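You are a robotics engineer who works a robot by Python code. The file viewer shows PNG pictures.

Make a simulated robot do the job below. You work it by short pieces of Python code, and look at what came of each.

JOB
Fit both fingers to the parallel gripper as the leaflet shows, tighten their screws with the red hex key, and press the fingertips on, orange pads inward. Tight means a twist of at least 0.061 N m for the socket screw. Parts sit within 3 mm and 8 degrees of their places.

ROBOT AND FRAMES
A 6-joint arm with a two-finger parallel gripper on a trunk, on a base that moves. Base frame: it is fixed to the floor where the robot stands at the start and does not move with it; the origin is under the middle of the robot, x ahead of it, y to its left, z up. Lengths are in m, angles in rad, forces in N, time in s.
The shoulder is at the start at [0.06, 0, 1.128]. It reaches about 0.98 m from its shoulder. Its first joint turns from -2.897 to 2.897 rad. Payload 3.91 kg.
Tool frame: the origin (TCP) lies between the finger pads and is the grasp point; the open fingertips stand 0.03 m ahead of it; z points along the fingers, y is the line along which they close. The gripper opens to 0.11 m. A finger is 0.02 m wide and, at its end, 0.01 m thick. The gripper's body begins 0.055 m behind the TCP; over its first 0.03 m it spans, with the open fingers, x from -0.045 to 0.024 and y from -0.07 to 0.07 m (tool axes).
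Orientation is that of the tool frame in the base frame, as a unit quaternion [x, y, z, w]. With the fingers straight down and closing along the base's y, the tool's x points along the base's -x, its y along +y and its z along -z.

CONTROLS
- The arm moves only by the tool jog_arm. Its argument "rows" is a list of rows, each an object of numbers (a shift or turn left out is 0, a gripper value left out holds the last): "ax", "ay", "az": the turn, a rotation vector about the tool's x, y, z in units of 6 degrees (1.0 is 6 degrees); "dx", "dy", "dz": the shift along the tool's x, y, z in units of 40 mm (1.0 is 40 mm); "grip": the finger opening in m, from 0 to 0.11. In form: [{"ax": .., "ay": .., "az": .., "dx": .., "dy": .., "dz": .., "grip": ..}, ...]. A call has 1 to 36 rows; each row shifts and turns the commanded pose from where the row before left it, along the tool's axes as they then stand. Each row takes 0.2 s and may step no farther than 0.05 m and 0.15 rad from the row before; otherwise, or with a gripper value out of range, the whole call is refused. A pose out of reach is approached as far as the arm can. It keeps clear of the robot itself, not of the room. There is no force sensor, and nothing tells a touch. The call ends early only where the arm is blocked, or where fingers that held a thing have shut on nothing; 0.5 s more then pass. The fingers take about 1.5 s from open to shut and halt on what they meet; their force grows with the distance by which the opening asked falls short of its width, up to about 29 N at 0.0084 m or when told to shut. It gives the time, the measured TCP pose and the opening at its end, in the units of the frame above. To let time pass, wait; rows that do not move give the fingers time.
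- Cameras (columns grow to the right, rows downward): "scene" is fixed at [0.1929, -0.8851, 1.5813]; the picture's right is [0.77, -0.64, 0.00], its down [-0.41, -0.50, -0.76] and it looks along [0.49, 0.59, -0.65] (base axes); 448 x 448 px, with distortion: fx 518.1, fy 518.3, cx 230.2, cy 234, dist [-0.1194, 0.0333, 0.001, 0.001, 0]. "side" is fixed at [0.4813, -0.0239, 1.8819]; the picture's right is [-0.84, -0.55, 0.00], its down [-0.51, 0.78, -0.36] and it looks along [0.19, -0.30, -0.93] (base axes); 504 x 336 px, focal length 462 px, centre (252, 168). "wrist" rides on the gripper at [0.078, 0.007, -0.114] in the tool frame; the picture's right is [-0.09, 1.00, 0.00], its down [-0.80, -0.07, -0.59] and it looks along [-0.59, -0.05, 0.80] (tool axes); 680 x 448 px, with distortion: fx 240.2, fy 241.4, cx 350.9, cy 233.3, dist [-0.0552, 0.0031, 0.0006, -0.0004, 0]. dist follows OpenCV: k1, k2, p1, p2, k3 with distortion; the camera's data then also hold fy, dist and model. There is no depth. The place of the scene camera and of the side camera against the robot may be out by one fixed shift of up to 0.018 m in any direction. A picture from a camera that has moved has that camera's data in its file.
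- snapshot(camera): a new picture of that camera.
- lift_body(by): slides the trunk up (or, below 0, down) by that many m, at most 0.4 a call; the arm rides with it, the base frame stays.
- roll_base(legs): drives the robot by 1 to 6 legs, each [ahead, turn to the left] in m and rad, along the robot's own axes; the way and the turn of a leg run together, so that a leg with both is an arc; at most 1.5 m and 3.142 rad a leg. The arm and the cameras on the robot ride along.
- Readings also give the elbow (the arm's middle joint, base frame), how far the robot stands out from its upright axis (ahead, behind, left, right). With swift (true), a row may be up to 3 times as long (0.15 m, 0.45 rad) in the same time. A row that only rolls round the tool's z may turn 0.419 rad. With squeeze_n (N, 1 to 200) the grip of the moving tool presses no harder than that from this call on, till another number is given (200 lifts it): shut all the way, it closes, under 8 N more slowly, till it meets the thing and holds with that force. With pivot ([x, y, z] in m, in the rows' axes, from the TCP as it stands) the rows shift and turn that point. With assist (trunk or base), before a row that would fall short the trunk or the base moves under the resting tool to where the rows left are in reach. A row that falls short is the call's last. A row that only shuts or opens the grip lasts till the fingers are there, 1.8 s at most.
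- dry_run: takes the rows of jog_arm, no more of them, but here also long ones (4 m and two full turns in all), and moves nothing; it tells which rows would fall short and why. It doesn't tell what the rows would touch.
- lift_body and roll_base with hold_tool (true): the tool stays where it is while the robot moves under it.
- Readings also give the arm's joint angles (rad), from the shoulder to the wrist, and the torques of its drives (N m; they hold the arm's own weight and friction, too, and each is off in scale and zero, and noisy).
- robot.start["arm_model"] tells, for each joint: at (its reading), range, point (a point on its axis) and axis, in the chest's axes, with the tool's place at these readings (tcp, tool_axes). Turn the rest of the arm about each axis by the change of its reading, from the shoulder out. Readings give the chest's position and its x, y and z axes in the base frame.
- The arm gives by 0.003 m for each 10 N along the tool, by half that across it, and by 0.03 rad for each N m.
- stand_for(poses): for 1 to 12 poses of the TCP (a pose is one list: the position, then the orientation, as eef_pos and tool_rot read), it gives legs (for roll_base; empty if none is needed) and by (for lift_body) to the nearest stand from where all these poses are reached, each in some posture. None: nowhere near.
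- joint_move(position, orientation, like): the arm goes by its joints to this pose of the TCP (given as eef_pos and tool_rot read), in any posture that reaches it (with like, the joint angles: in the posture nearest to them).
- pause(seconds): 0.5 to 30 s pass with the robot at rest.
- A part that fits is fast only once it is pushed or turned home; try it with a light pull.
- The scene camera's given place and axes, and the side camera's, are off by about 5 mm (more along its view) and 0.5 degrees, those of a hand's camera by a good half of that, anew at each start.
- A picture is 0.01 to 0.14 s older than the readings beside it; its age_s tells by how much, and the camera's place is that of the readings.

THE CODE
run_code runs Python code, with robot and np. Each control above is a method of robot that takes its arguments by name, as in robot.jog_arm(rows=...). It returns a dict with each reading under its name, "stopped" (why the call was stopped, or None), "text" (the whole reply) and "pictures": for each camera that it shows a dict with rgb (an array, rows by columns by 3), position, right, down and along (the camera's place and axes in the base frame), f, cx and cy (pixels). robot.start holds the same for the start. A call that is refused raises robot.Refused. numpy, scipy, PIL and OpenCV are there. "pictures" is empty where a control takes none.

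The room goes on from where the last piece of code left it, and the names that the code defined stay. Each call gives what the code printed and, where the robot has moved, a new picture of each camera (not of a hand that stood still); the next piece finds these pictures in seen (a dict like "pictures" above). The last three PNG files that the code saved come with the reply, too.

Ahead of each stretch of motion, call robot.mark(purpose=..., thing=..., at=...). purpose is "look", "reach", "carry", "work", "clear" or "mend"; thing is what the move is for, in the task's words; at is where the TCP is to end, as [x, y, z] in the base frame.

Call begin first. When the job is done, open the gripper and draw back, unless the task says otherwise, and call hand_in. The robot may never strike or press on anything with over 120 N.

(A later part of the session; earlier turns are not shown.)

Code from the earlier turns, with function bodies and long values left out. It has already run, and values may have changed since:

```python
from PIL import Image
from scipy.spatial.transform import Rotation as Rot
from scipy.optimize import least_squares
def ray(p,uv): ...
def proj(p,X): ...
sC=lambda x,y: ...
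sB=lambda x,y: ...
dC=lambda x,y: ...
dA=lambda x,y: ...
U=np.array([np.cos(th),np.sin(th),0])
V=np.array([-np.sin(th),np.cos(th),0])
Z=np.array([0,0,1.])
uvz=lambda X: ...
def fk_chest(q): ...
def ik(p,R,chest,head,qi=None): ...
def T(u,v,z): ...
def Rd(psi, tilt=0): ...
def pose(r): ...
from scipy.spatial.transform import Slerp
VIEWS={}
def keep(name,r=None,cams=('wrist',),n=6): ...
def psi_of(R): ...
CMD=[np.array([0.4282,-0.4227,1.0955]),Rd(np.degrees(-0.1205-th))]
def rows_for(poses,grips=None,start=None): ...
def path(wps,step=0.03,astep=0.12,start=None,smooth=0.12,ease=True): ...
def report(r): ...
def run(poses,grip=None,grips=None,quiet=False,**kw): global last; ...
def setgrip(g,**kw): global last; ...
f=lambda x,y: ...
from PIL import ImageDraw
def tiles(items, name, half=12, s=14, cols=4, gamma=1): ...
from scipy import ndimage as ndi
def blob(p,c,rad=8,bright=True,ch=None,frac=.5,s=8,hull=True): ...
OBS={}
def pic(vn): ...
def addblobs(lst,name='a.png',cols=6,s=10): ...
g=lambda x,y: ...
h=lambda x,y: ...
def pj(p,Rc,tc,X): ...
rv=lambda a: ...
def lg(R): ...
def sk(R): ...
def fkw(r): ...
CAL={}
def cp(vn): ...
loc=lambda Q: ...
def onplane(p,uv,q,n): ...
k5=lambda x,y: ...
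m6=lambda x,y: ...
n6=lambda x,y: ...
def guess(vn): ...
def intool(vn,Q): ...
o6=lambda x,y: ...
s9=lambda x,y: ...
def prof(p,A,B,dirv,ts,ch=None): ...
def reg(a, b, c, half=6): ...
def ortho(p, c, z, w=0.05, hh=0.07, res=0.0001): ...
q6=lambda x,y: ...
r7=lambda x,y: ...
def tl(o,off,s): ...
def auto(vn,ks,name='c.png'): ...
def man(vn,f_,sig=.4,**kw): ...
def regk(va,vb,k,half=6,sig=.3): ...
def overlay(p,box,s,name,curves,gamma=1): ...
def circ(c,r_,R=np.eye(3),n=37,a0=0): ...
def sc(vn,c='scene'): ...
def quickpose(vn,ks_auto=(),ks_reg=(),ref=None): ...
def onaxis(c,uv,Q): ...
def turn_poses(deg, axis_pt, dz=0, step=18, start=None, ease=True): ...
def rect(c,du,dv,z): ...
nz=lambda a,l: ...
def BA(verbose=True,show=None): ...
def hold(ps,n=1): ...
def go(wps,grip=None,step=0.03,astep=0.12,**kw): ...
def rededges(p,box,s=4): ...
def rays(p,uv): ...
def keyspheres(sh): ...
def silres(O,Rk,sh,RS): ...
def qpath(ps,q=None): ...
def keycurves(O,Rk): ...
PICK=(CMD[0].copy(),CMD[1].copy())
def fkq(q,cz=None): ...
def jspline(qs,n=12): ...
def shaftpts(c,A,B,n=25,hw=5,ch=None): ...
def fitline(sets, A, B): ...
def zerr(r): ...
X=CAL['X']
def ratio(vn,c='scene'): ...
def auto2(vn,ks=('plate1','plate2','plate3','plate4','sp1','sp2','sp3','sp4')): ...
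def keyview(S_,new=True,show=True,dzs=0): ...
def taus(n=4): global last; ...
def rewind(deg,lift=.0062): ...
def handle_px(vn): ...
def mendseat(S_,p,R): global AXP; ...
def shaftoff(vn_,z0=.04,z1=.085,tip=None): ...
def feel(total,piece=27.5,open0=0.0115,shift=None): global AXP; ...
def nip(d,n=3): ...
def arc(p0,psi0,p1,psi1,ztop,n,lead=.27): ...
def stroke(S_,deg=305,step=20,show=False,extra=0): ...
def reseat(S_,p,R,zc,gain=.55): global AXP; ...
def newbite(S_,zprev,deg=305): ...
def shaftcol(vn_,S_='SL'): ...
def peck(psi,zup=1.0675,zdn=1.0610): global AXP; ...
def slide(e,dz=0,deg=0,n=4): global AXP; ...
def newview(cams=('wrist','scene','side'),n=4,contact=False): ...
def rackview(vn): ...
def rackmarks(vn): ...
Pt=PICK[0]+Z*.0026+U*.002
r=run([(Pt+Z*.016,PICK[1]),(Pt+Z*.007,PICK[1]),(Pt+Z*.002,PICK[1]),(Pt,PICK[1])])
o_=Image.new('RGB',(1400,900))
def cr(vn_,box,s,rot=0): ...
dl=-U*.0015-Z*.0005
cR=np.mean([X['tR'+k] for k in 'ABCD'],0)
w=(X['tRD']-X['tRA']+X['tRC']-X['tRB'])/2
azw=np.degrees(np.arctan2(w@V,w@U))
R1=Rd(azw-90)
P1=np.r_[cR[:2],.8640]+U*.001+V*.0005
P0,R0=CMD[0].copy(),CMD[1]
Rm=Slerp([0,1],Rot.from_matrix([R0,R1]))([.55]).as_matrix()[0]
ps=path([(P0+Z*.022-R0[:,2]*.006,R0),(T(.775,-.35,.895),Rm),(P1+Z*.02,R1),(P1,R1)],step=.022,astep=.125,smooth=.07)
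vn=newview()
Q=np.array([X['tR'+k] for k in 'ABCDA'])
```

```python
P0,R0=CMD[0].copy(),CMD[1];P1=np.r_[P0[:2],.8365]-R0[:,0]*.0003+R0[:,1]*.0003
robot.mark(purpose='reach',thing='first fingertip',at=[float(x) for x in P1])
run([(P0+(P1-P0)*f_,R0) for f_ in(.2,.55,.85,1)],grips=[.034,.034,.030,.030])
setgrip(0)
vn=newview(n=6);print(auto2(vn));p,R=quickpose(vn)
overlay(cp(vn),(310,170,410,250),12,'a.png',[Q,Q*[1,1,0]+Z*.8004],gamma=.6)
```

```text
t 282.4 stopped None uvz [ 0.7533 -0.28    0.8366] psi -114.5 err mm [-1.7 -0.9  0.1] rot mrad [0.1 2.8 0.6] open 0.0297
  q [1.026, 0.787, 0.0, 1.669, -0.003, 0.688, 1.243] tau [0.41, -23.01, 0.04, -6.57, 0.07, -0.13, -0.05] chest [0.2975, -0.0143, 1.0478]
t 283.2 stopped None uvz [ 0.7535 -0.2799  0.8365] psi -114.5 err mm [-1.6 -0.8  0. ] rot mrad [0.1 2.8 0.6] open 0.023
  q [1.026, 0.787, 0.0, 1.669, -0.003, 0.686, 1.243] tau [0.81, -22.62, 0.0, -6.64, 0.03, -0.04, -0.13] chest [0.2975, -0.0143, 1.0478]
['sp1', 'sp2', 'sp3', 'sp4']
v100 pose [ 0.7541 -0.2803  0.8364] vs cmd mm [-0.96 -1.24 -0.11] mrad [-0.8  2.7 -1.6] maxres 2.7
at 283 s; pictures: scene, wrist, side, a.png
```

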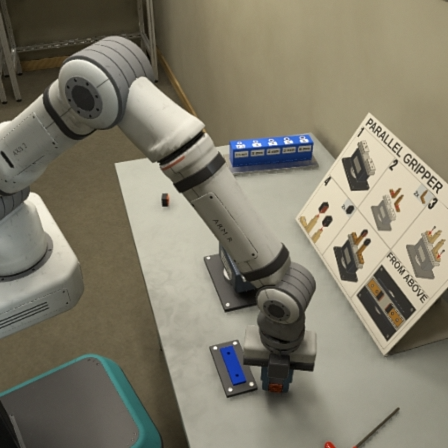

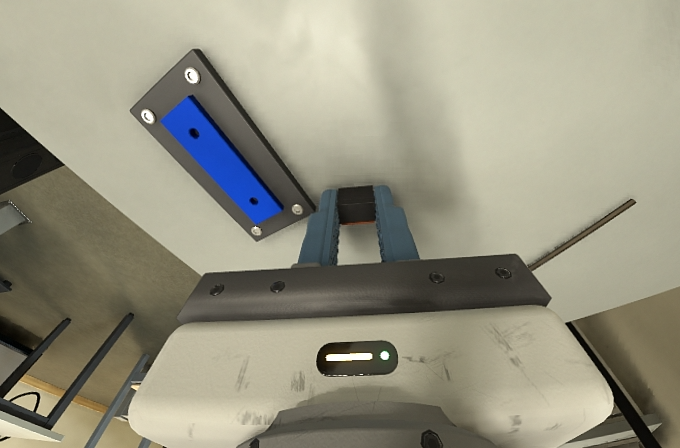

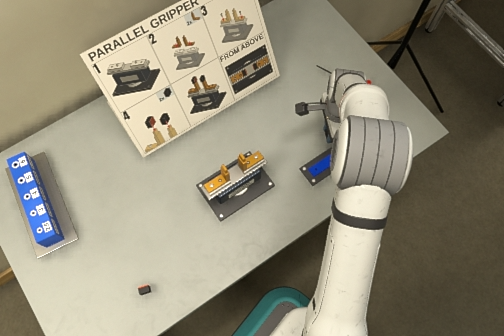

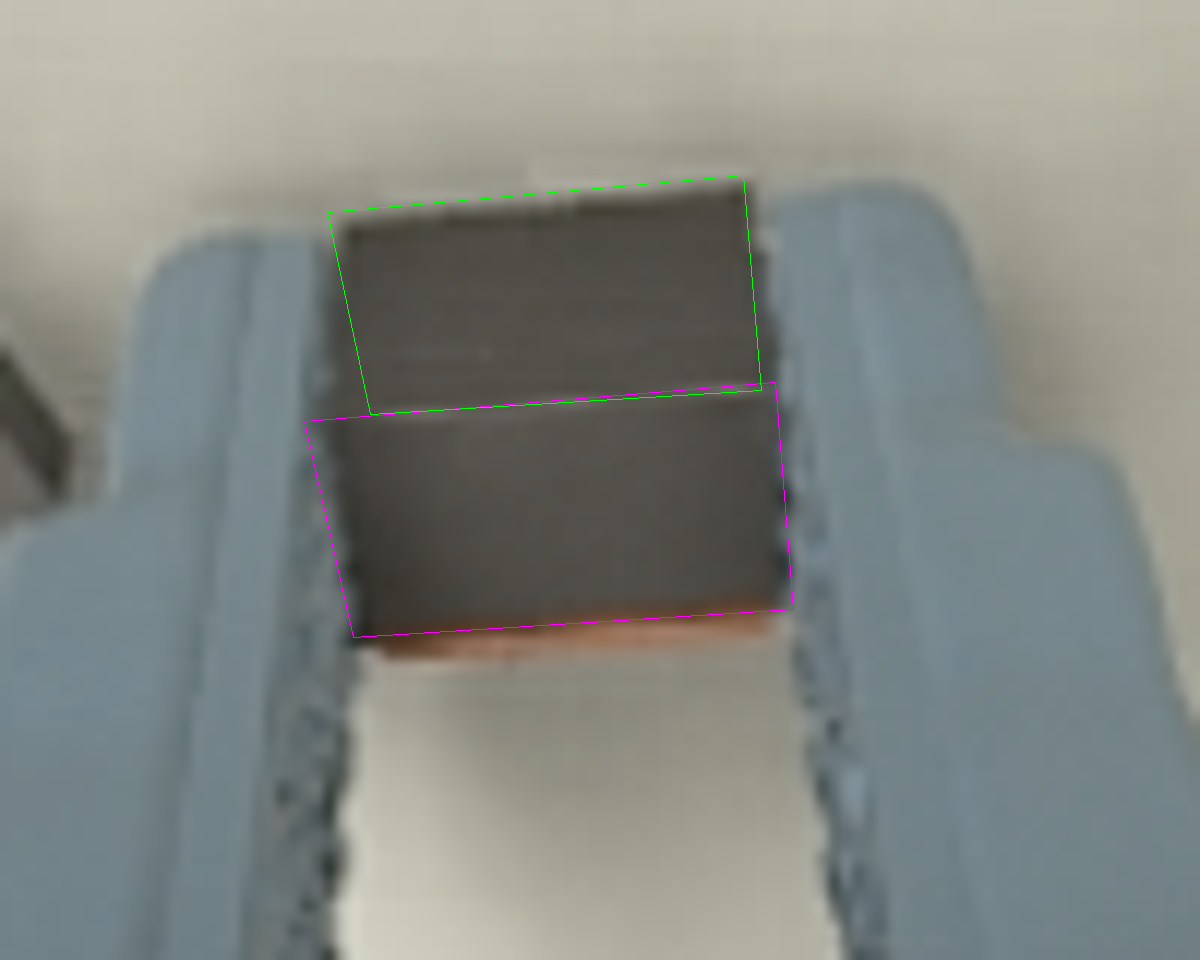

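```python
def toolpt(vn,uv,z):
    p_,R_=CAL['tool'][vn];o,v=ray(cp(vn),uv);o=R_.T@(o-p_);v=R_.T@v;return o+v*(z-o[2])/v[2]
f=tl((310,170),(0,0),12);zb=.0360
for nm_,pts,z in(('bottom',[(338,221),(756,183)],zb),('topback',[(320,423),(775,392)],zb-.024),('topfront',[(355,640),(790,600)],zb-.024)):
    print(nm_,[np.round(toolpt(vn,f(*q),z)*1e3,2) for q in pts])
capT=np.array([0,-.0002,zb])
R1=Rd(-90.4);P1=X['FLtop']-R1@capT+Z*.023+U*.001+V*.0006
robot.mark(purpose='carry',thing='first fingertip, to the left finger',at=[float(x) for x in P1])
P0,R0=CMD[0].copy(),CMD[1]
ps=path([(P0+Z*.03,R0),(T(.76,-.22,.96),Rd(-107)),(T(.77,-.11,1.028),Rd(-97)),(P1+Z*.012-V*.012,R1),(P1,R1)],step=.032,smooth=.09)
for p_,R_ in ps: print(uvz(p_+R_@capT))
run(hold(ps))
vn=newview(n=6);print(auto2(vn));p,R=quickpose(vn)
def box(p_,R_,c,dx,dy): return np.array([p_+R_@(c+np.array([dx*i,dy*j,0])) for i,j in((1,1),(1,-1),(-1,-1),(-1,1),(1,1))])
overlay(cp(vn),(315,130,395,230),10,'a.png',[rect(X['FLtop'],.008,.003,.962),rect(X['FLtop'],.011,.005,.9455),box(p,R,capT,.0067,.0117)])
```

```text
bottom [array([  7.16, -12.42,  36.  ]), array([ 7.51, 11.68, 36.  ])]
topback [array([  7.73, -12.16,  12.  ]), array([ 7.58, 10.92, 12.  ])]
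topfront [array([ -5.64, -11.91,  12.  ]), array([-5.03, 11.36, 12.  ])]
[ 0.7549 -0.279   0.8126]
[ 0.7555 -0.2718  0.8347]
[ 0.7565 -0.2595  0.8614]
[ 0.7579 -0.2433  0.887 ]
[ 0.7594 -0.2257  0.9112]
[ 0.7612 -0.2046  0.9317]
[ 0.7634 -0.18    0.9487]
[ 0.7658 -0.1543  0.9646]
[ 0.7681 -0.1283  0.9795]
[ 0.7705 -0.1008  0.9894]
[ 0.7729 -0.0716  0.9938]
[ 0.7754 -0.0414  0.9952]
[ 0.7775 -0.0122  0.9943]
[0.7789 0.0075 0.9916]
[0.7789 0.014  0.9852]
t 286.7 stopped None uvz [0.7766 0.0147 1.021 ] psi -90.6 err mm [-2.5  0.7 -0.2] rot mrad [ 1.1  1.7 -4.2] open 0.023
  q [0.492, 0.255, 0.0, 1.984, 0.0, 0.904, 1.354] tau [0.29, -14.86, -0.45, -7.53, 0.12, 0.03, -0.15] chest [0.2976, -0.014, 1.0478]
['plate1', 'plate4']
v101 pose [0.7781 0.0138 1.021 ] vs cmd mm [-0.94 -0.19 -0.2 ] mrad [ 0.6  1.5 -4. ] maxres 1.8
at 287 s; pictures: scene, wrist, side, a.png
```

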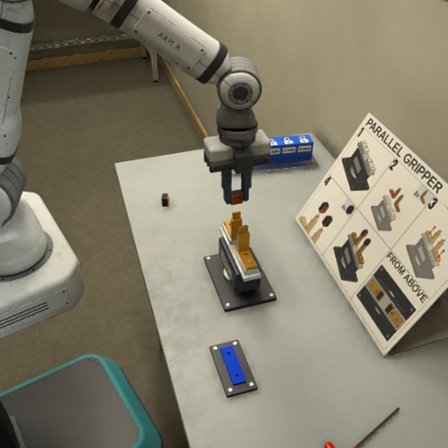

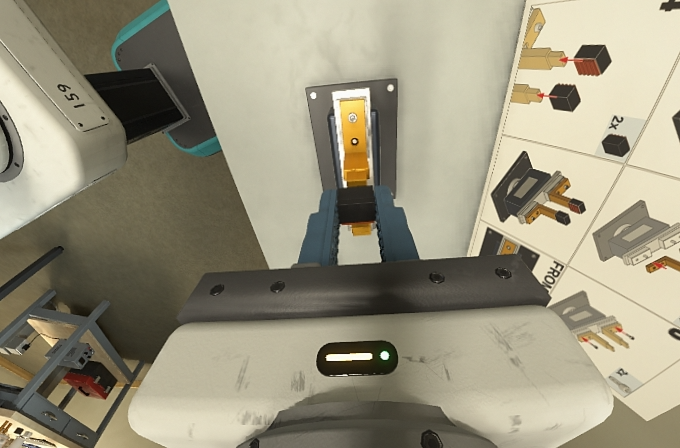

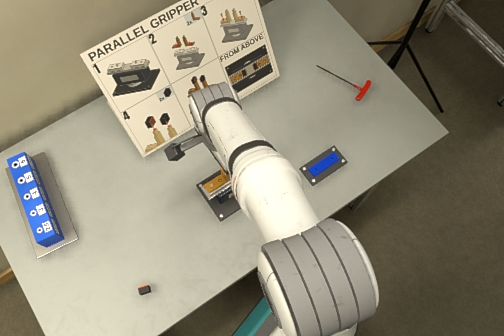

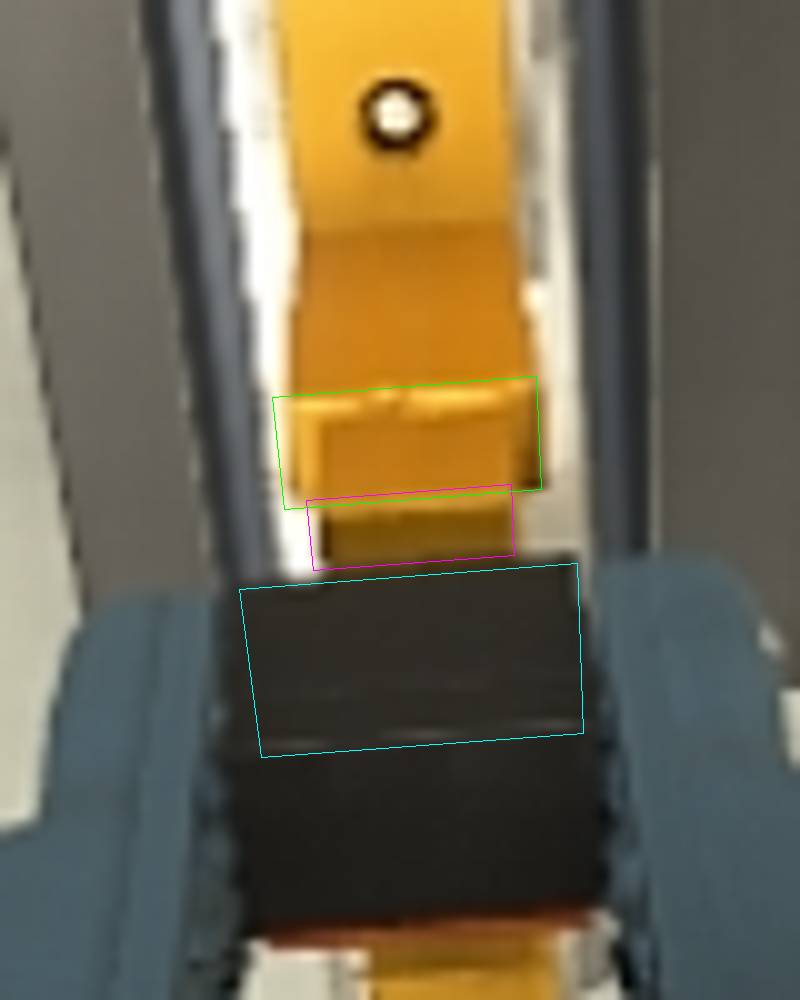

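```python
capT=np.array([.00105,-.0004,zb])
def tenon_curves(c,du=.008,dv=.003): 
    return [rect(c,du,dv,.961),rect(c,du,dv,.9455),rect(c,.0105,.0045,.9455)]
def showten(key,vns,name='a.png',w=.021):
    o_=Image.new('RGB',(480*3,480*((len(vns)+2)//3)))
    for i,vn_ in enumerate(vns):
        c=cp(vn_);m=X[key]-Z*.008;q=proj(c,m)[0];d=(m-c['position'])@c['along'];h=int(w*240/d*.9);s=max(1,480//(2*h));x0,y0=int(q[0]-h),int(q[1]-h)
        overlay(c,(x0,y0,x0+2*h,y0+2*h),s,name,tenon_curves(X[key]),gamma=1.2);im=Image.open(name).copy();ImageDraw.Draw(im).text((3,3),f'{vn_} {x0},{y0} s{s} psi {psi_of(CAL["tool"][vn_][1]):.0f}',fill=(0,0,255));o_.paste(im,(480*(i%3),480*(i//3)))
    o_.save(name)
for key in('FLtop','FRtop'):
    print(key)
    for vn_ in CAL['tool']:
        c=cp(vn_);d=X[key]-c['position'];q=proj(c,X[key])[0]
        if np.linalg.norm(d)<.2 and d@c['along']>.03 and 20<q[0]<660 and 20<q[1]<255: print('  ',vn_,np.round(uvz(d),3),np.round(q))
```

```text
FLtop
   v13 [ 0.052 -0.066 -0.153] [242. 147.]
   v16 [ 0.08  -0.005 -0.114] [356. 226.]
   v17 [ 0.08  -0.005 -0.105] [358. 235.]
   v23 [ 0.031  0.01  -0.088] [459.  66.]
   v24 [ 0.03   0.01  -0.088] [455.  64.]
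   v28 [ 0.079 -0.027 -0.105] [290. 232.]
   v29 [ 0.079 -0.027 -0.089] [283. 250.]
   v25 [ 0.029  0.01  -0.09 ] [450.  61.]
   v101 [-0.005 -0.081 -0.174] [356. 183.]
FRtop
   v5 [ 0.034  0.075 -0.114] [304. 222.]
   v6 [ 0.004  0.081 -0.096] [357. 248.]
   v7 [ 0.003  0.08  -0.09 ] [359. 254.]
   v13 [ 0.052 -0.112 -0.153] [172. 143.]
   v16 [ 0.08  -0.051 -0.114] [279. 232.]
   v17 [ 0.079 -0.05  -0.105] [277. 242.]
   v23 [ 0.031 -0.036 -0.088] [392. 191.]
   v24 [ 0.03  -0.036 -0.088] [391. 190.]
   v28 [ 0.079 -0.072 -0.105] [206. 226.]
   v29 [ 0.079 -0.072 -0.089] [190. 243.]
   v25 [ 0.028 -0.036 -0.09 ] [388. 186.]
at 287 s; pictures: none, as the robot has not moved
```

```python
showten('FLtop',['v17','v28','v29','v24','v25','v101'],'a.png')
showten('FRtop',['v7','v17','v28','v29','v24','v25'],'b.png')
```

```text
at 287 s; pictures: a.png, b.png
```

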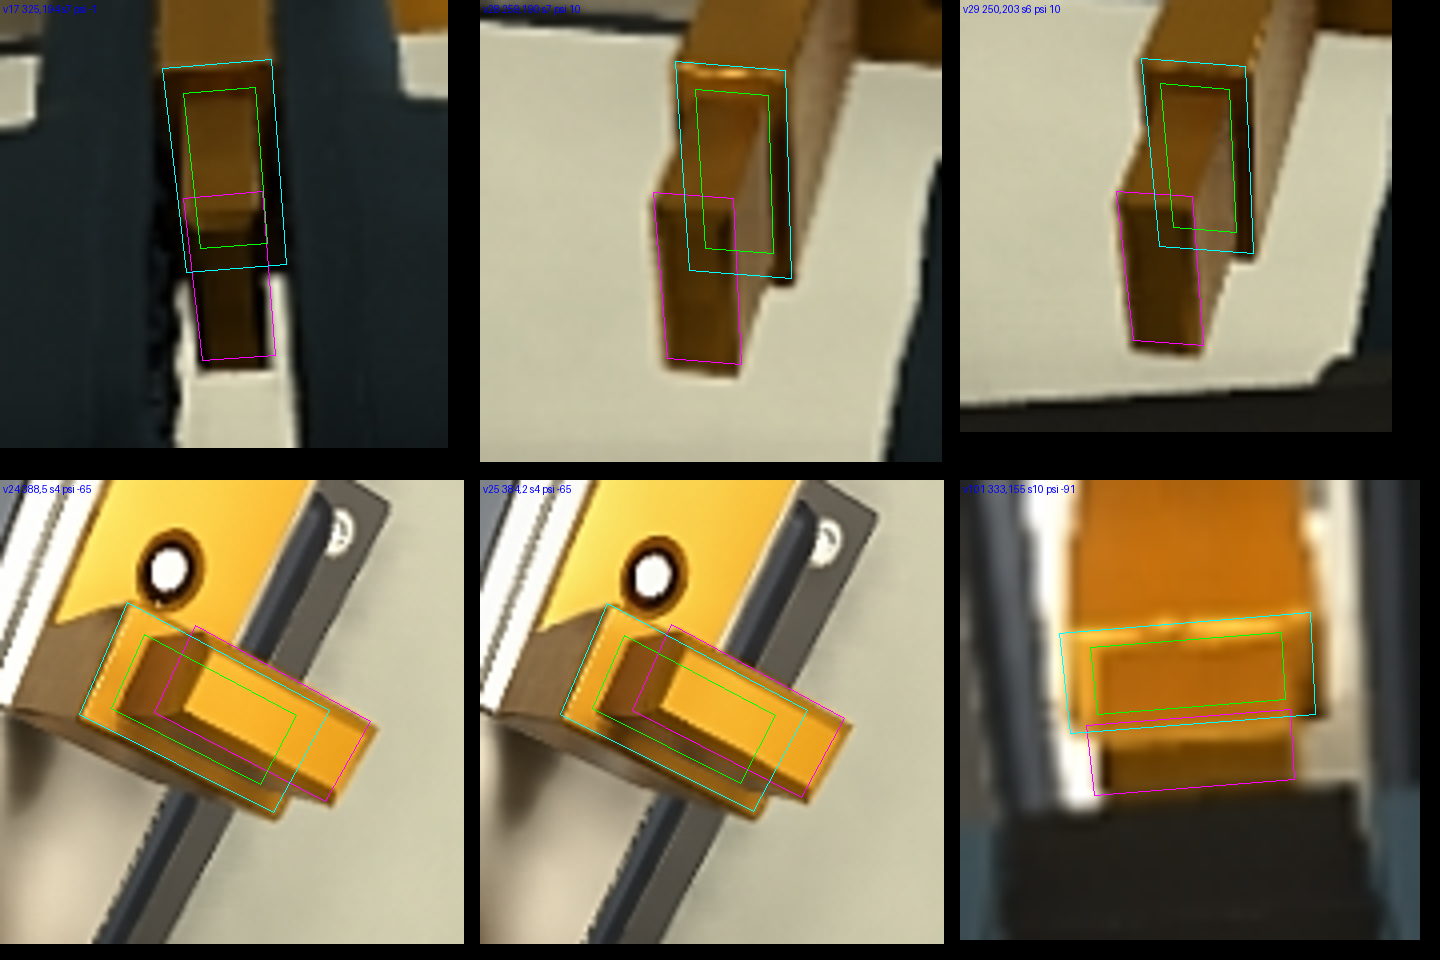

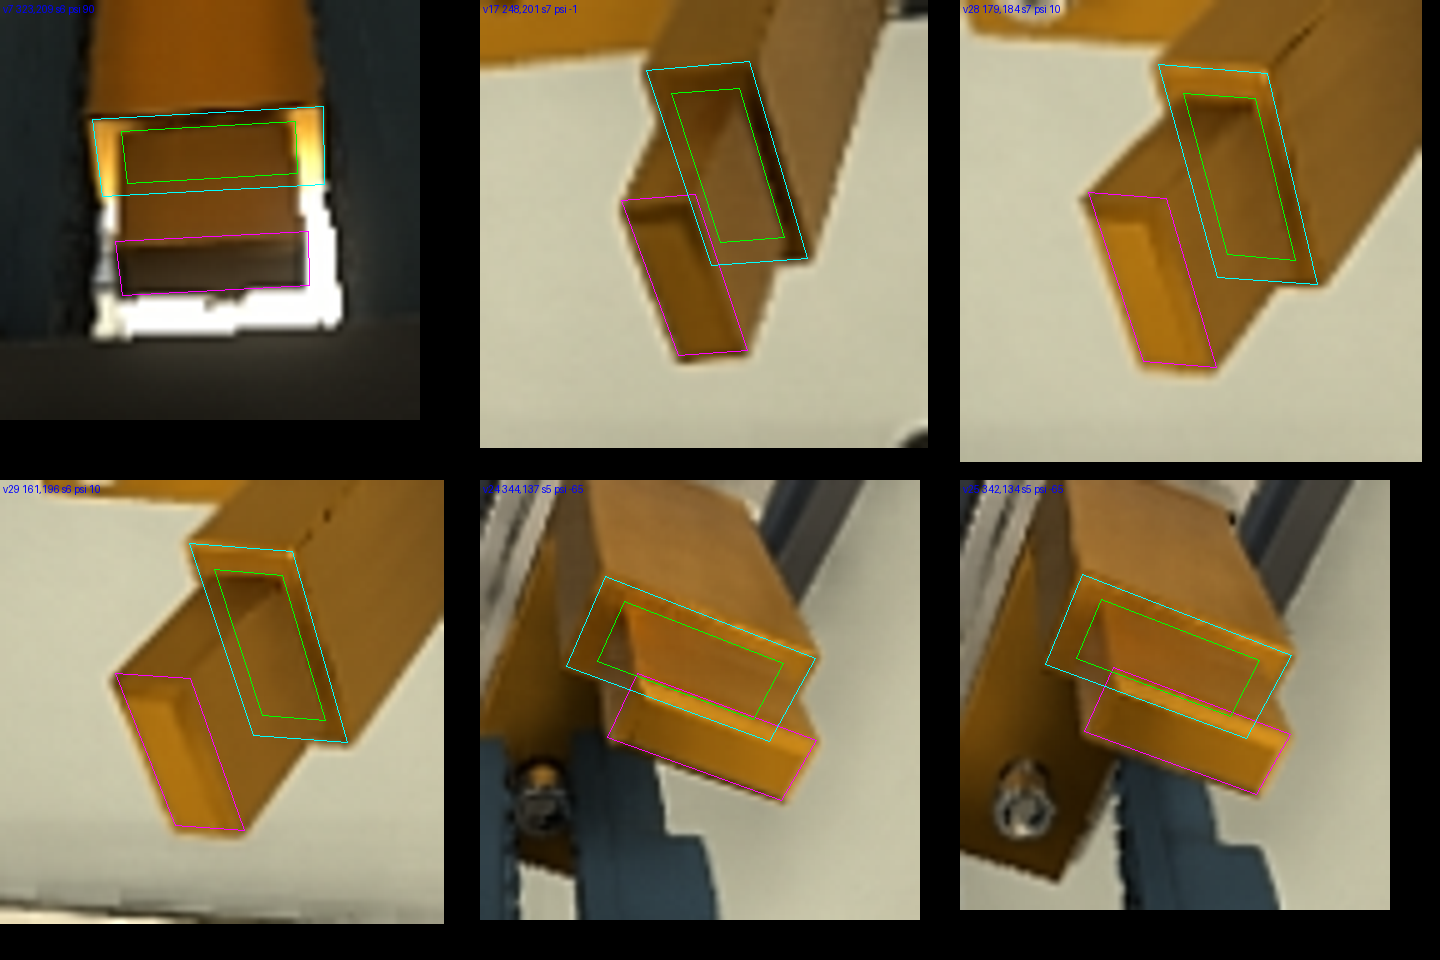

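```python
TL=X['FLtop']+U*.0007-V*.0002;TR=X['FRtop']+U*.0004
e=TL-(p+R@capT);print(uvz(e)*1e3);H=-e[2]+.0035;e[2]=0
P0,R0=CMD[0].copy(),CMD[1];R1=rv([0,0,.003])@R0
robot.mark(purpose='carry',thing='first fingertip, on to the left finger',at=[float(x) for x in P0+e-Z*H])
r=run(hold([(P0+e*g_-Z*H*f_,R1) for f_,g_ in((.15,.6),(.45,1),(.72,1),(.88,1),(1,1))]));print(zerr(r))
def capview(Tn,key):
    vn=newview(cams=('wrist','scene'));print(auto2(vn));p,R=quickpose(vn);print('cap rel',np.round(uvz(p+R@capT-Tn)*1e3,2))
    cur=[box(p,R,capT,.0065,.0117),rect(Tn,.0105,.0045,.9455),box(p,R,capT-[0,0,.024],.0065,.0117)]
    overlay(cp(vn),(320,150,390,230),9,'a.png',cur,gamma=.7);a_=Image.open('a.png').copy()
    c_=np.round(proj(cp('scene'),Tn)[0]).astype(int);overlay(sc(vn),(c_[0]-20,c_[1]-22,c_[0]+20,c_[1]+23),16,'a.png',cur[:2],gamma=.7);b_=Image.open('a.png').copy()
    o_=Image.new('RGB',(a_.width+b_.width,720));o_.paste(a_,(0,0));o_.paste(b_,(a_.width,0));o_.save('a.png');return vn,p,R
vn,p,R=capview(TL,'FLtop')
```

```text
[  0.8789  -1.6862 -22.8062]
t 287.9 stopped None uvz [0.7776 0.0131 0.9977] psi -90.1 err mm [-2.4  0.8  2.8] rot mrad [2.8 0.5 1.6] open 0.023
  q [0.499, 0.293, 0.0, 2.007, 0.003, 0.843, 1.339] tau [0.93, -12.35, 0.42, -6.53, -0.04, -0.18, -0.01] chest [0.2972, -0.0139, 1.048]
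2.3695217152521764
['plate1', 'plate4']
v102 pose [0.7789 0.0111 0.9972] vs cmd mm [-1.09 -1.19  2.23] mrad [2.7 0.2 0.6] maxres 2.9
cap rel [-0.12 -0.93 -1.08]
at 288 s; pictures: scene, wrist, side, a.png
```

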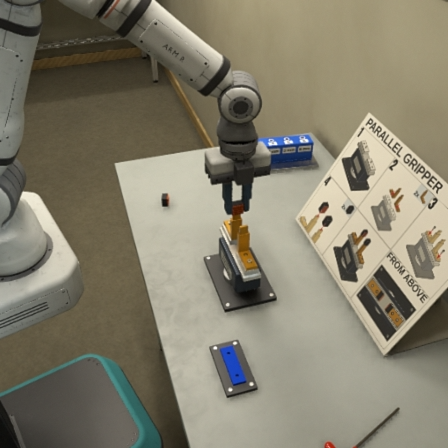

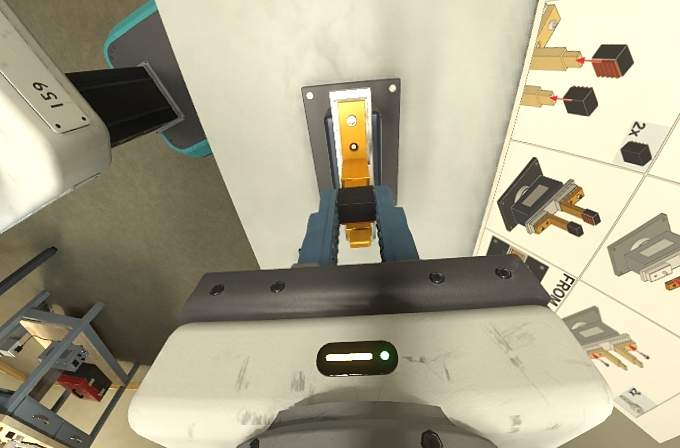

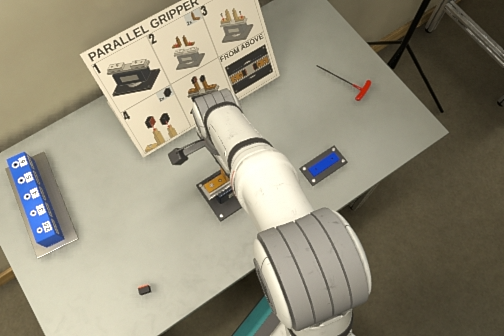

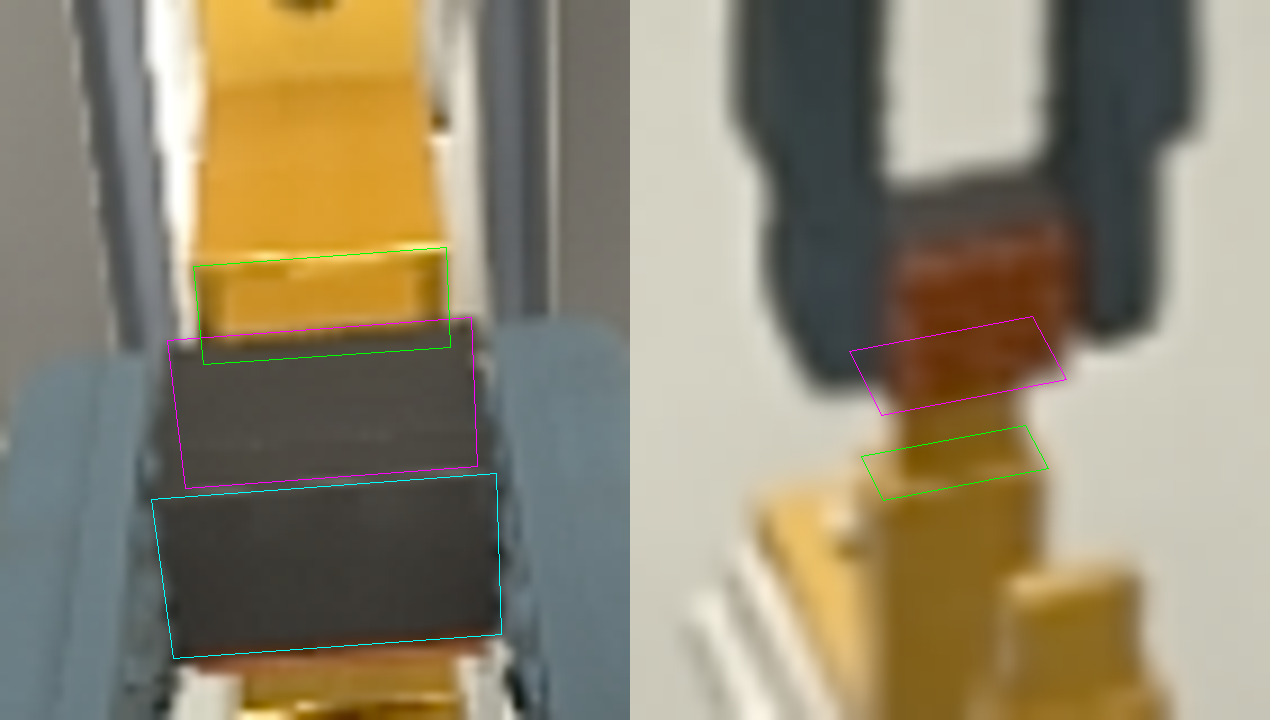

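```python
P0,R0=CMD[0].copy(),CMD[1];e=V*.00095+U*.0001
robot.mark(purpose='work',thing='first fingertip, on to the left finger',at=[float(x) for x in P0+e-Z*.002])
r=run(hold([(P0+e*.6+Z*.0017,R0),(P0+e+Z*.0015,R0),(P0+e-Z*.002,R0)]));print(zerr(r))
vn,p,R=capview(TL,'FLtop')
```

```text
t 288.9 stopped None uvz [0.7792 0.0134 0.9941] psi -90.1 err mm [-0.9  0.2  1.2] rot mrad [3.9 2.2 1.6] open 0.023
  q [0.496, 0.298, 0.0, 2.011, 0.002, 0.836, 1.342] tau [0.04, -14.5, -0.03, -7.58, -0.12, -0.48, -0.05] chest [0.2975, -0.0141, 1.0478]
0.8377653928876017
['plate1', 'plate4']
v103 pose [0.779  0.0123 0.9934] vs cmd mm [-1.08 -0.91  0.45] mrad [1.8 2.9 1.3] maxres 1.2
cap rel [-0.1   0.27 -4.86]
at 289 s; pictures: scene, wrist, side, a.png
```

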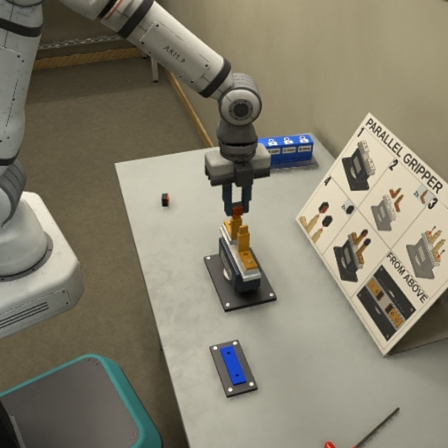

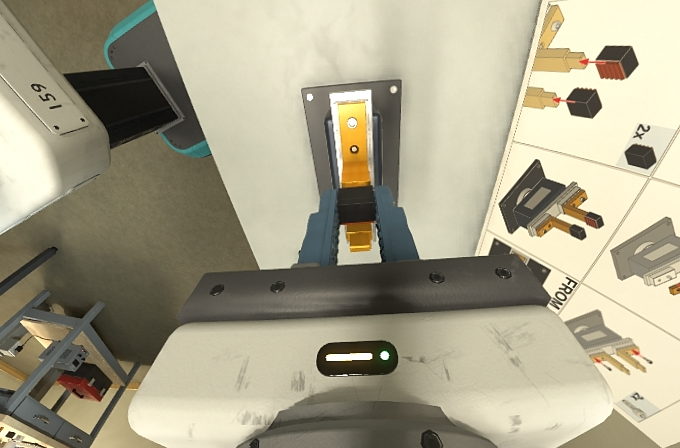

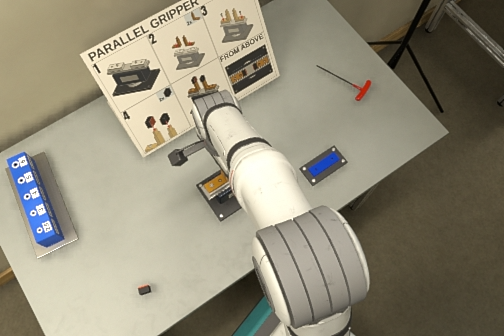

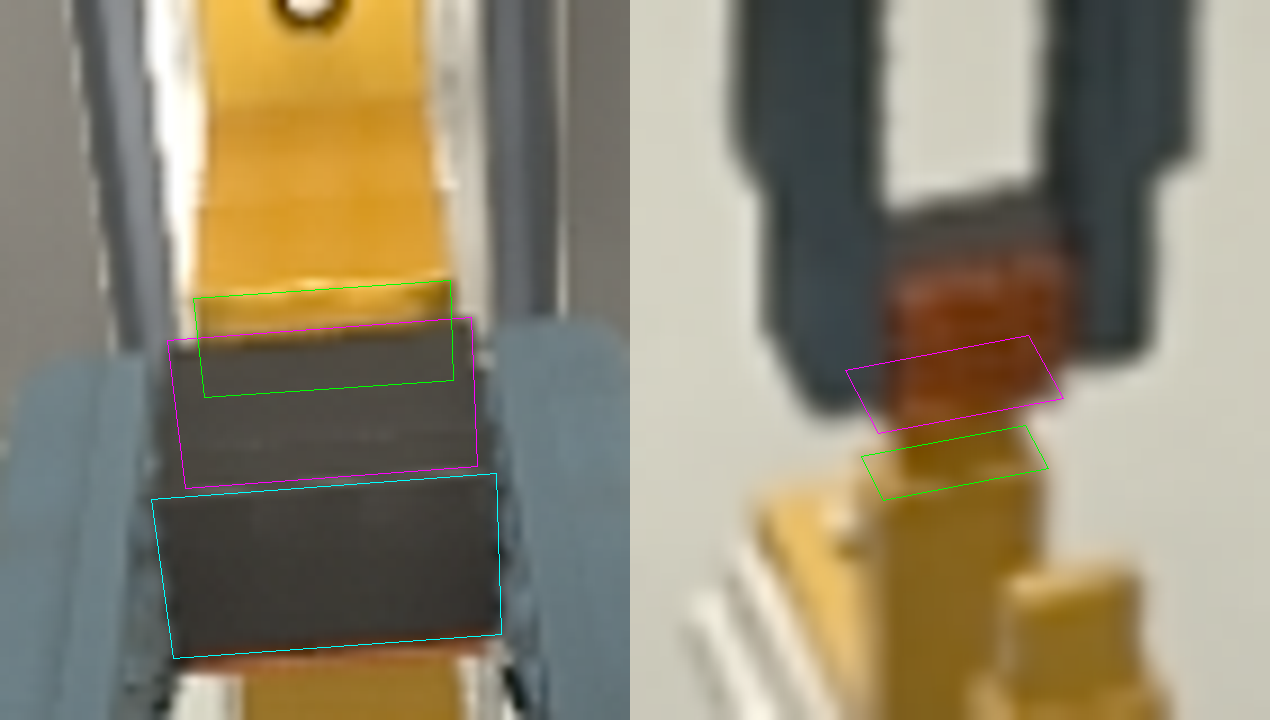

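```python
P0,R0=CMD[0].copy(),CMD[1];P1=np.r_[P0[:2],.9755]-V*.0002
robot.mark(purpose='work',thing='first fingertip, pressed home',at=[float(x) for x in np.r_[P1[:2],.9818]])
r=run(hold([(P0+(P1-P0)*f_,R0) for f_ in(.15,.38,.6,.78,.92,1)]));print(zerr(r))
vn,p,R=capview(TL,'FLtop')
```

```text
t 290.3 stopped None uvz [0.7787 0.0125 0.9811] psi -90.1 err mm [-1.3 -0.6  5.6] rot mrad [2.8 0.5 1.6] open 0.023
  q [0.496, 0.319, 0.0, 2.021, 0.002, 0.805, 1.342] tau [0.38, -9.06, 0.17, -4.19, -0.01, -0.88, -0.09] chest [0.2941, -0.0132, 1.0483]
5.536382427100417
['plate1', 'plate4']
v104 pose [0.7789 0.012  0.9811] vs cmd mm [-1.19 -1.01  5.58] mrad [1.8 1.8 0.7] maxres 1.6
cap rel [ -0.17  -0.03 -17.16]
at 290 s; pictures: scene, wrist, side, a.png
```

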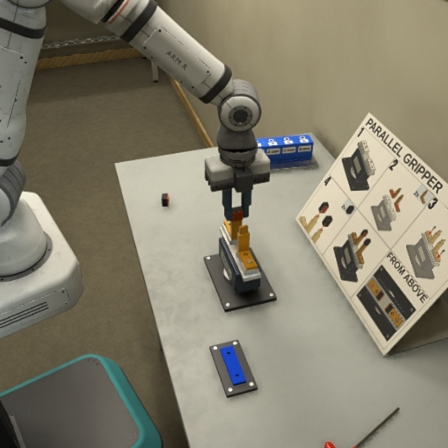

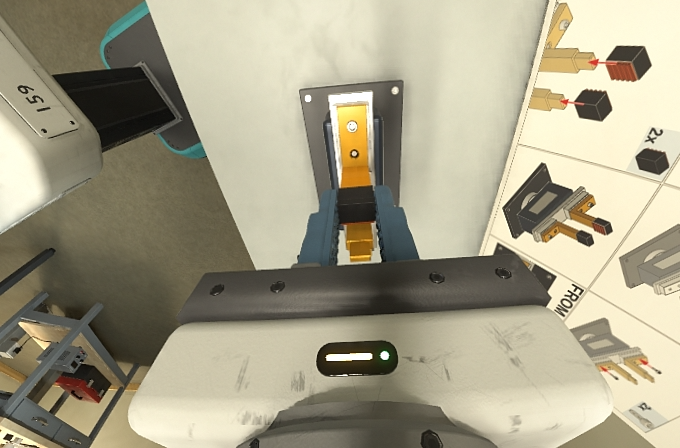

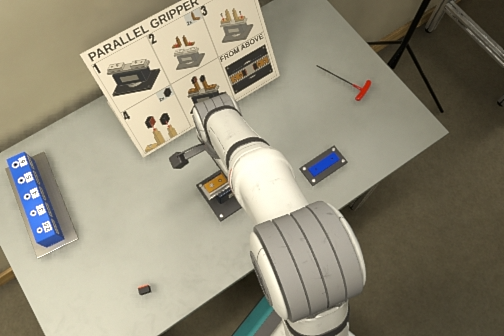

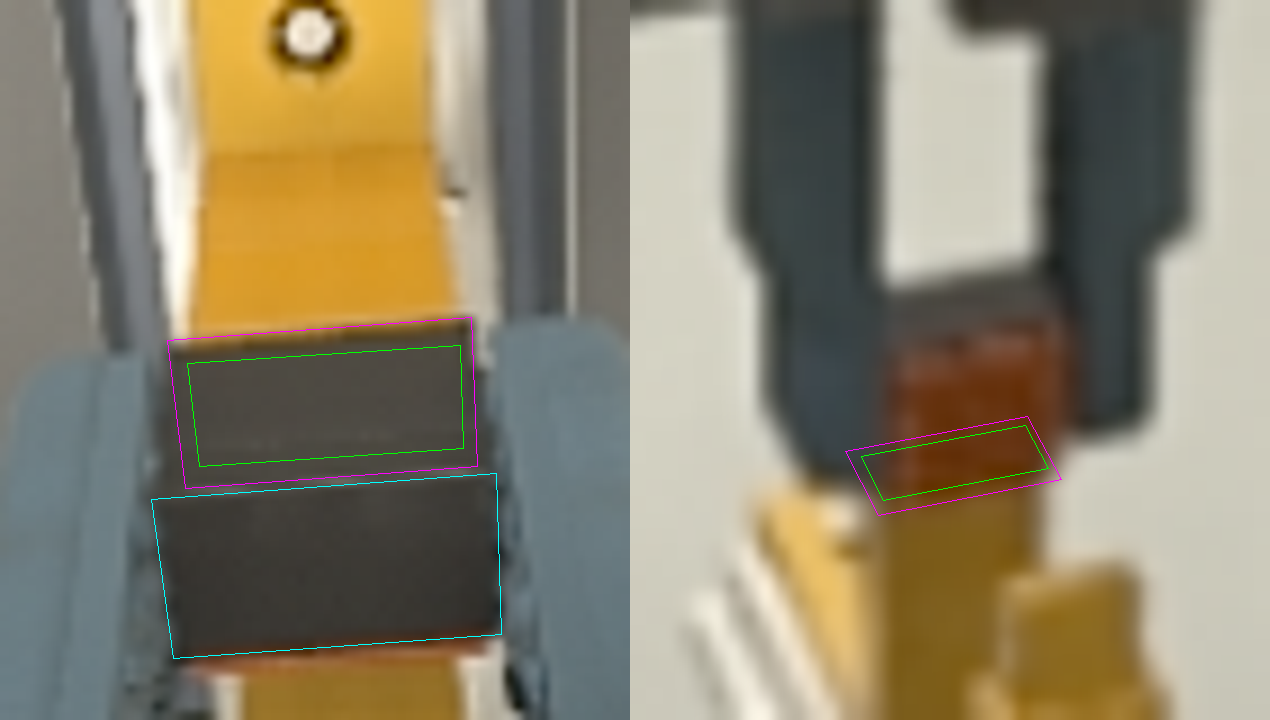

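```python
P0,R0=CMD[0].copy(),CMD[1];P1=np.r_[P0[:2],.9830]
robot.mark(purpose='work',thing='first fingertip, light pull',at=[float(x) for x in P1])
r=run(hold([(P0+(P1-P0)*f_,R0) for f_ in(.4,.8,1)]));print(zerr(r))
vn,p,R=capview(TL,'FLtop')
```

```text
t 291.2 stopped None uvz [0.7788 0.0125 0.9811] psi -90.1 err mm [-1.2 -0.6 -1.9] rot mrad [3.9 2.2 1.6] open 0.023
  q [0.496, 0.314, 0.0, 2.023, 0.0, 0.806, 1.342] tau [-0.17, -15.92, -0.25, -7.53, 0.13, -0.15, -0.07] chest [0.2973, -0.015, 1.0476]
-1.1244920554783766
['plate1', 'plate4']
v105 pose [0.7786 0.0122 0.9817] vs cmd mm [-1.4  -0.84 -1.29] mrad [1.2 1.7 1.1] maxres 1.9
cap rel [ -0.38   0.12 -16.53]
at 291 s; pictures: scene, wrist, side, a.png
```

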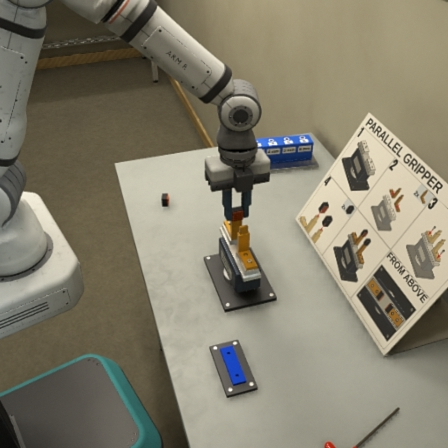

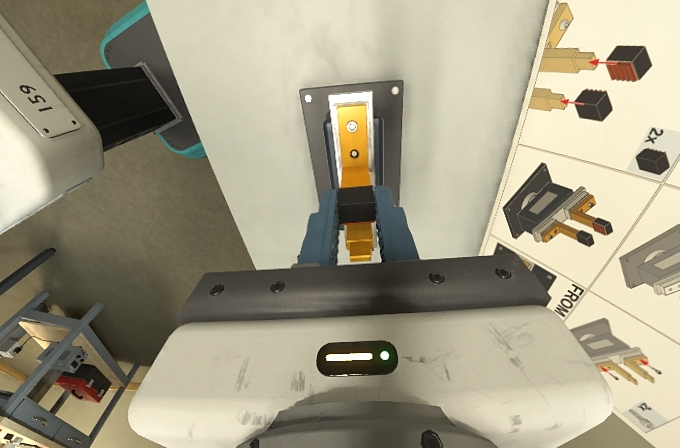

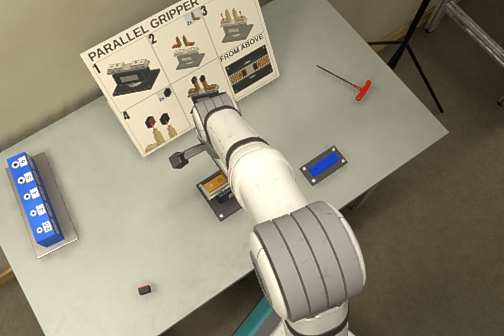

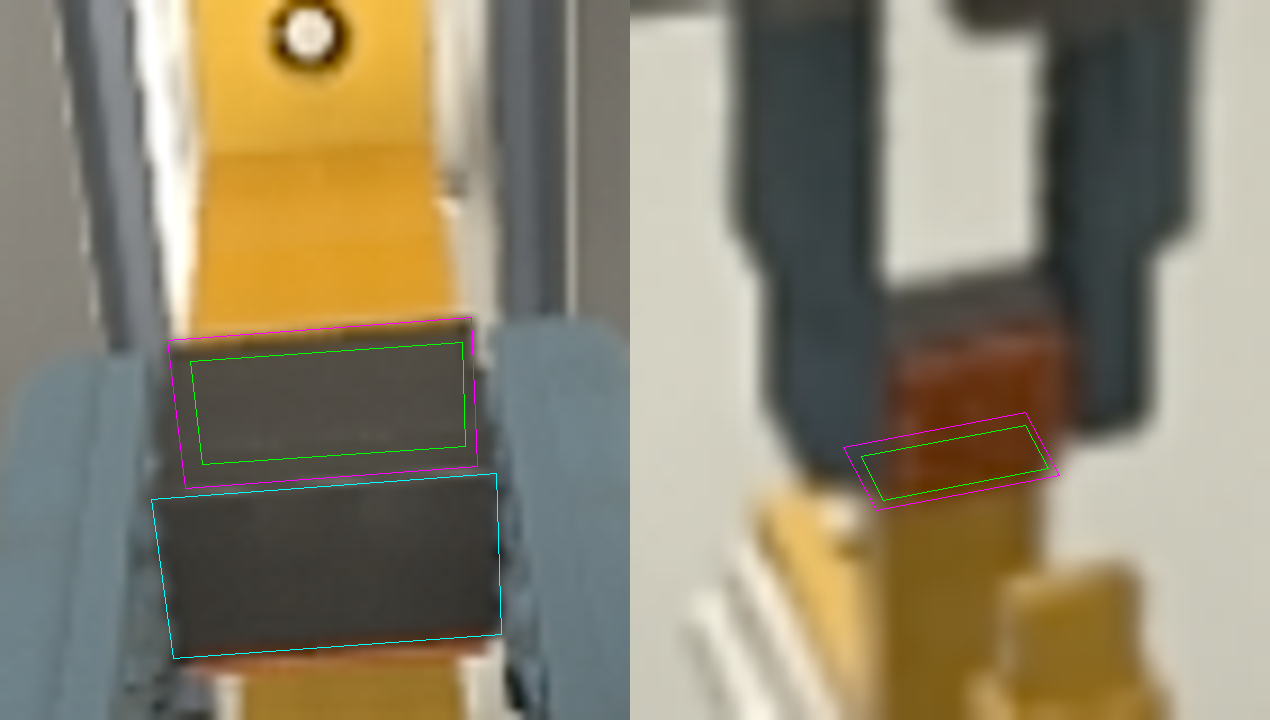

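```python
P0,R0=CMD[0].copy(),CMD[1];P1=P0+Z*.0013
robot.mark(purpose='work',thing='first fingertip, light pull',at=[float(x) for x in P1])
r=run(hold([(P1,R0)]));print(zerr(r))
vn,p,R=capview(TL,'FLtop')
def imshift(va,vb,cam,box):
    A,B=[ndi.gaussian_filter(np.asarray(VIEWS[v_][cam]['rgb'],float).mean(2),.8) for v_ in(va,vb)];yy,xx=np.mgrid[box[1]:box[3],box[0]:box[2]];t=A[yy,xx];t=(t-t.mean())/t.std()
    def f_(q): s=ndi.map_coordinates(B,[yy+q[1],xx+q[0]],order=1);return((s-s.mean())/s.std()-t).ravel()
    return np.round(least_squares(f_,[.01,.01]).x,2)
print(imshift('v104',vn,'scene',(222,192,252,218)),imshift('v104','v103','scene',(222,192,252,215)))
```

```text
t 291.7 stopped None uvz [0.7788 0.0125 0.9812] psi -90.1 err mm [-1.2 -0.6 -3.1] rot mrad [3.9 2.2 1.6] open 0.023
  q [0.496, 0.314, 0.0, 2.023, 0.0, 0.806, 1.344] tau [0.03, -17.74, 0.3, -8.61, 0.12, -0.27, -0.07] chest [0.2974, -0.0151, 1.0477]
-2.3744920388804047
['plate1', 'plate4']
v106 pose [0.7786 0.0122 0.9817] vs cmd mm [-1.45 -0.83 -2.59] mrad [1.2 1.9 0.3] maxres 2.0
cap rel [ -0.43   0.13 -16.53]
[ 0.01 -0.04] [ 0.13 -4.92]
at 292 s; pictures: scene, wrist, side, a.png
```

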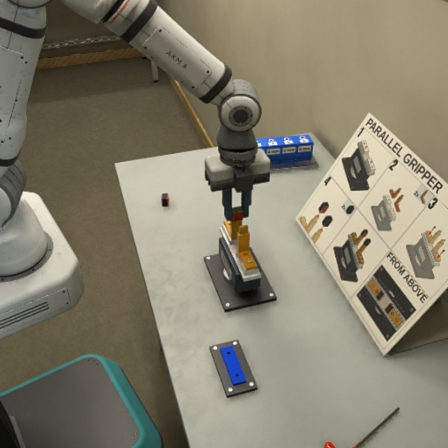

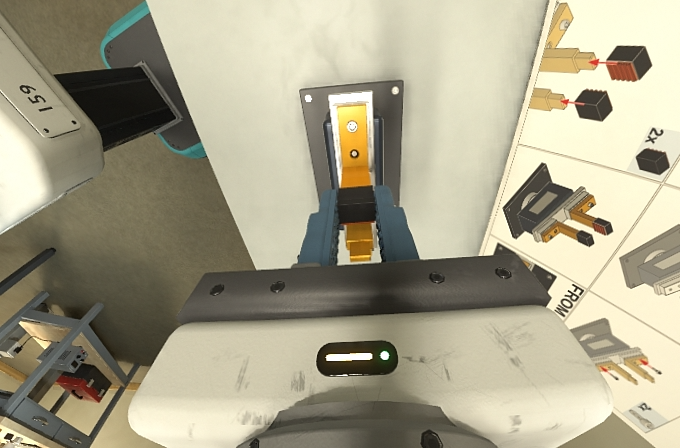

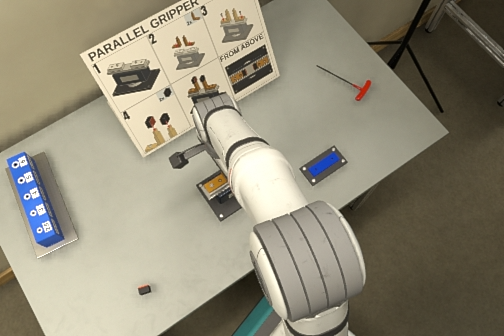

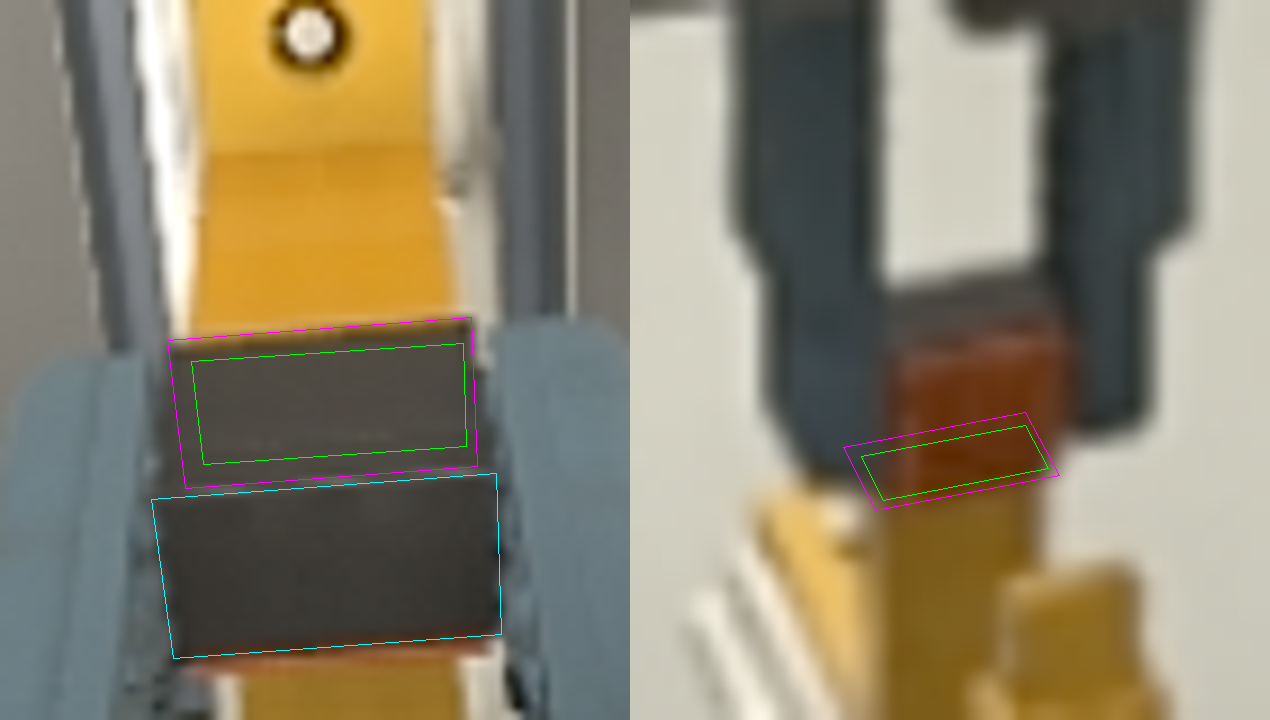

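```python
P0,R0=CMD[0].copy(),CMD[1]
robot.mark(purpose='clear',thing='first fingertip',at=[float(x) for x in P0+Z*.03])
setgrip(.035)
cL=np.mean([X['tL'+k] for k in 'ABCD'],0);w=(X['tLA']-X['tLD']+X['tLB']-X['tLC'])/2;azw=np.degrees(np.arctan2(w@V,w@U));print(uvz(cL),azw,np.linalg.norm(w))
R1=Rd(azw-90);P1=np.r_[cL[:2],.8640]+U*.0012+V*.0006
robot.mark(purpose='reach',thing='second fingertip',at=[float(x) for x in np.r_[P1[:2],.837]])
ps=[(P0+Z*.008,R0),(P0+Z*.022,R0)]
ps+=path([(P0+Z*.036+V*.022-U*.005,Rd(-84)),(T(.745,.13,1.0),Rd(-58)),(P1+Z*.045-V*.016+U*.005,R1),(P1,R1)],step=.032,astep=.135,smooth=.08,start=ps[-1])
for p_,R_ in ps: print(uvz(p_+R_[:,2]*.03),'%.0f'%psi_of(R_))
run(hold(ps))
vn=newview(n=6);print(auto2(vn));p,R=quickpose(vn)
Q=np.array([X['tL'+k] for k in 'ABCDA'])
overlay(cp(vn),(290,130,420,230),9,'a.png',[Q,Q*[1,1,0]+Z*.8004],gamma=.7)
```

```text
t 292.5 stopped None uvz [0.779  0.0121 0.9835] psi -90.1 err mm [-1.1 -0.9 -0.8] rot mrad [1.1 1.7 1.6] open 0.035
  q [0.496, 0.312, 0.0, 2.019, 0.0, 0.812, 1.344] tau [0.38, -14.95, 0.05, -7.38, 0.09, 0.01, -0.05] chest [0.2972, -0.015, 1.0479]
[0.6882 0.296  0.8252] 72.536221412493 0.022861031668569246
[0.7801 0.0131 0.9623] -90
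[0.7801 0.0131 0.9763] -90
[0.7778 0.023  0.9826] -87
[0.7721 0.0436 0.9855] -82
[0.7641 0.0698 0.9829] -74
[0.7557 0.0962 0.9772] -67
[0.7474 0.1223 0.9702] -60
[0.739  0.1477 0.959 ] -53
[0.7308 0.1724 0.9444] -47
[0.7225 0.197  0.9295] -40
[0.7142 0.2216 0.9146] -33
[0.706  0.2462 0.8998] -27
[0.6983 0.2692 0.8834] -21
[0.6928 0.2858 0.8613] -18
[0.6903 0.2936 0.8424] -17
[0.6894 0.2966 0.834 ] -17
t 296.1 stopped None uvz [0.6874 0.2956 0.8634] psi -17.6 err mm [-2.1 -1.  -0.6] rot mrad [-4.2  5.8 -1.9] open 0.035
  q [-0.209, 0.454, 0.0, 2.265, 0.0, 0.429, 0.784] tau [-0.09, -16.05, -0.19, -5.15, 0.15, -0.08, -0.13] chest [0.2972, -0.0149, 1.0478]
[]
v107 pose [0.6881 0.2957 0.8638] vs cmd mm [-1.32 -0.93 -0.18] mrad [-3.7  6.8 -3.6] maxres 1.4
at 296 s; pictures: scene, wrist, side, a.png
```

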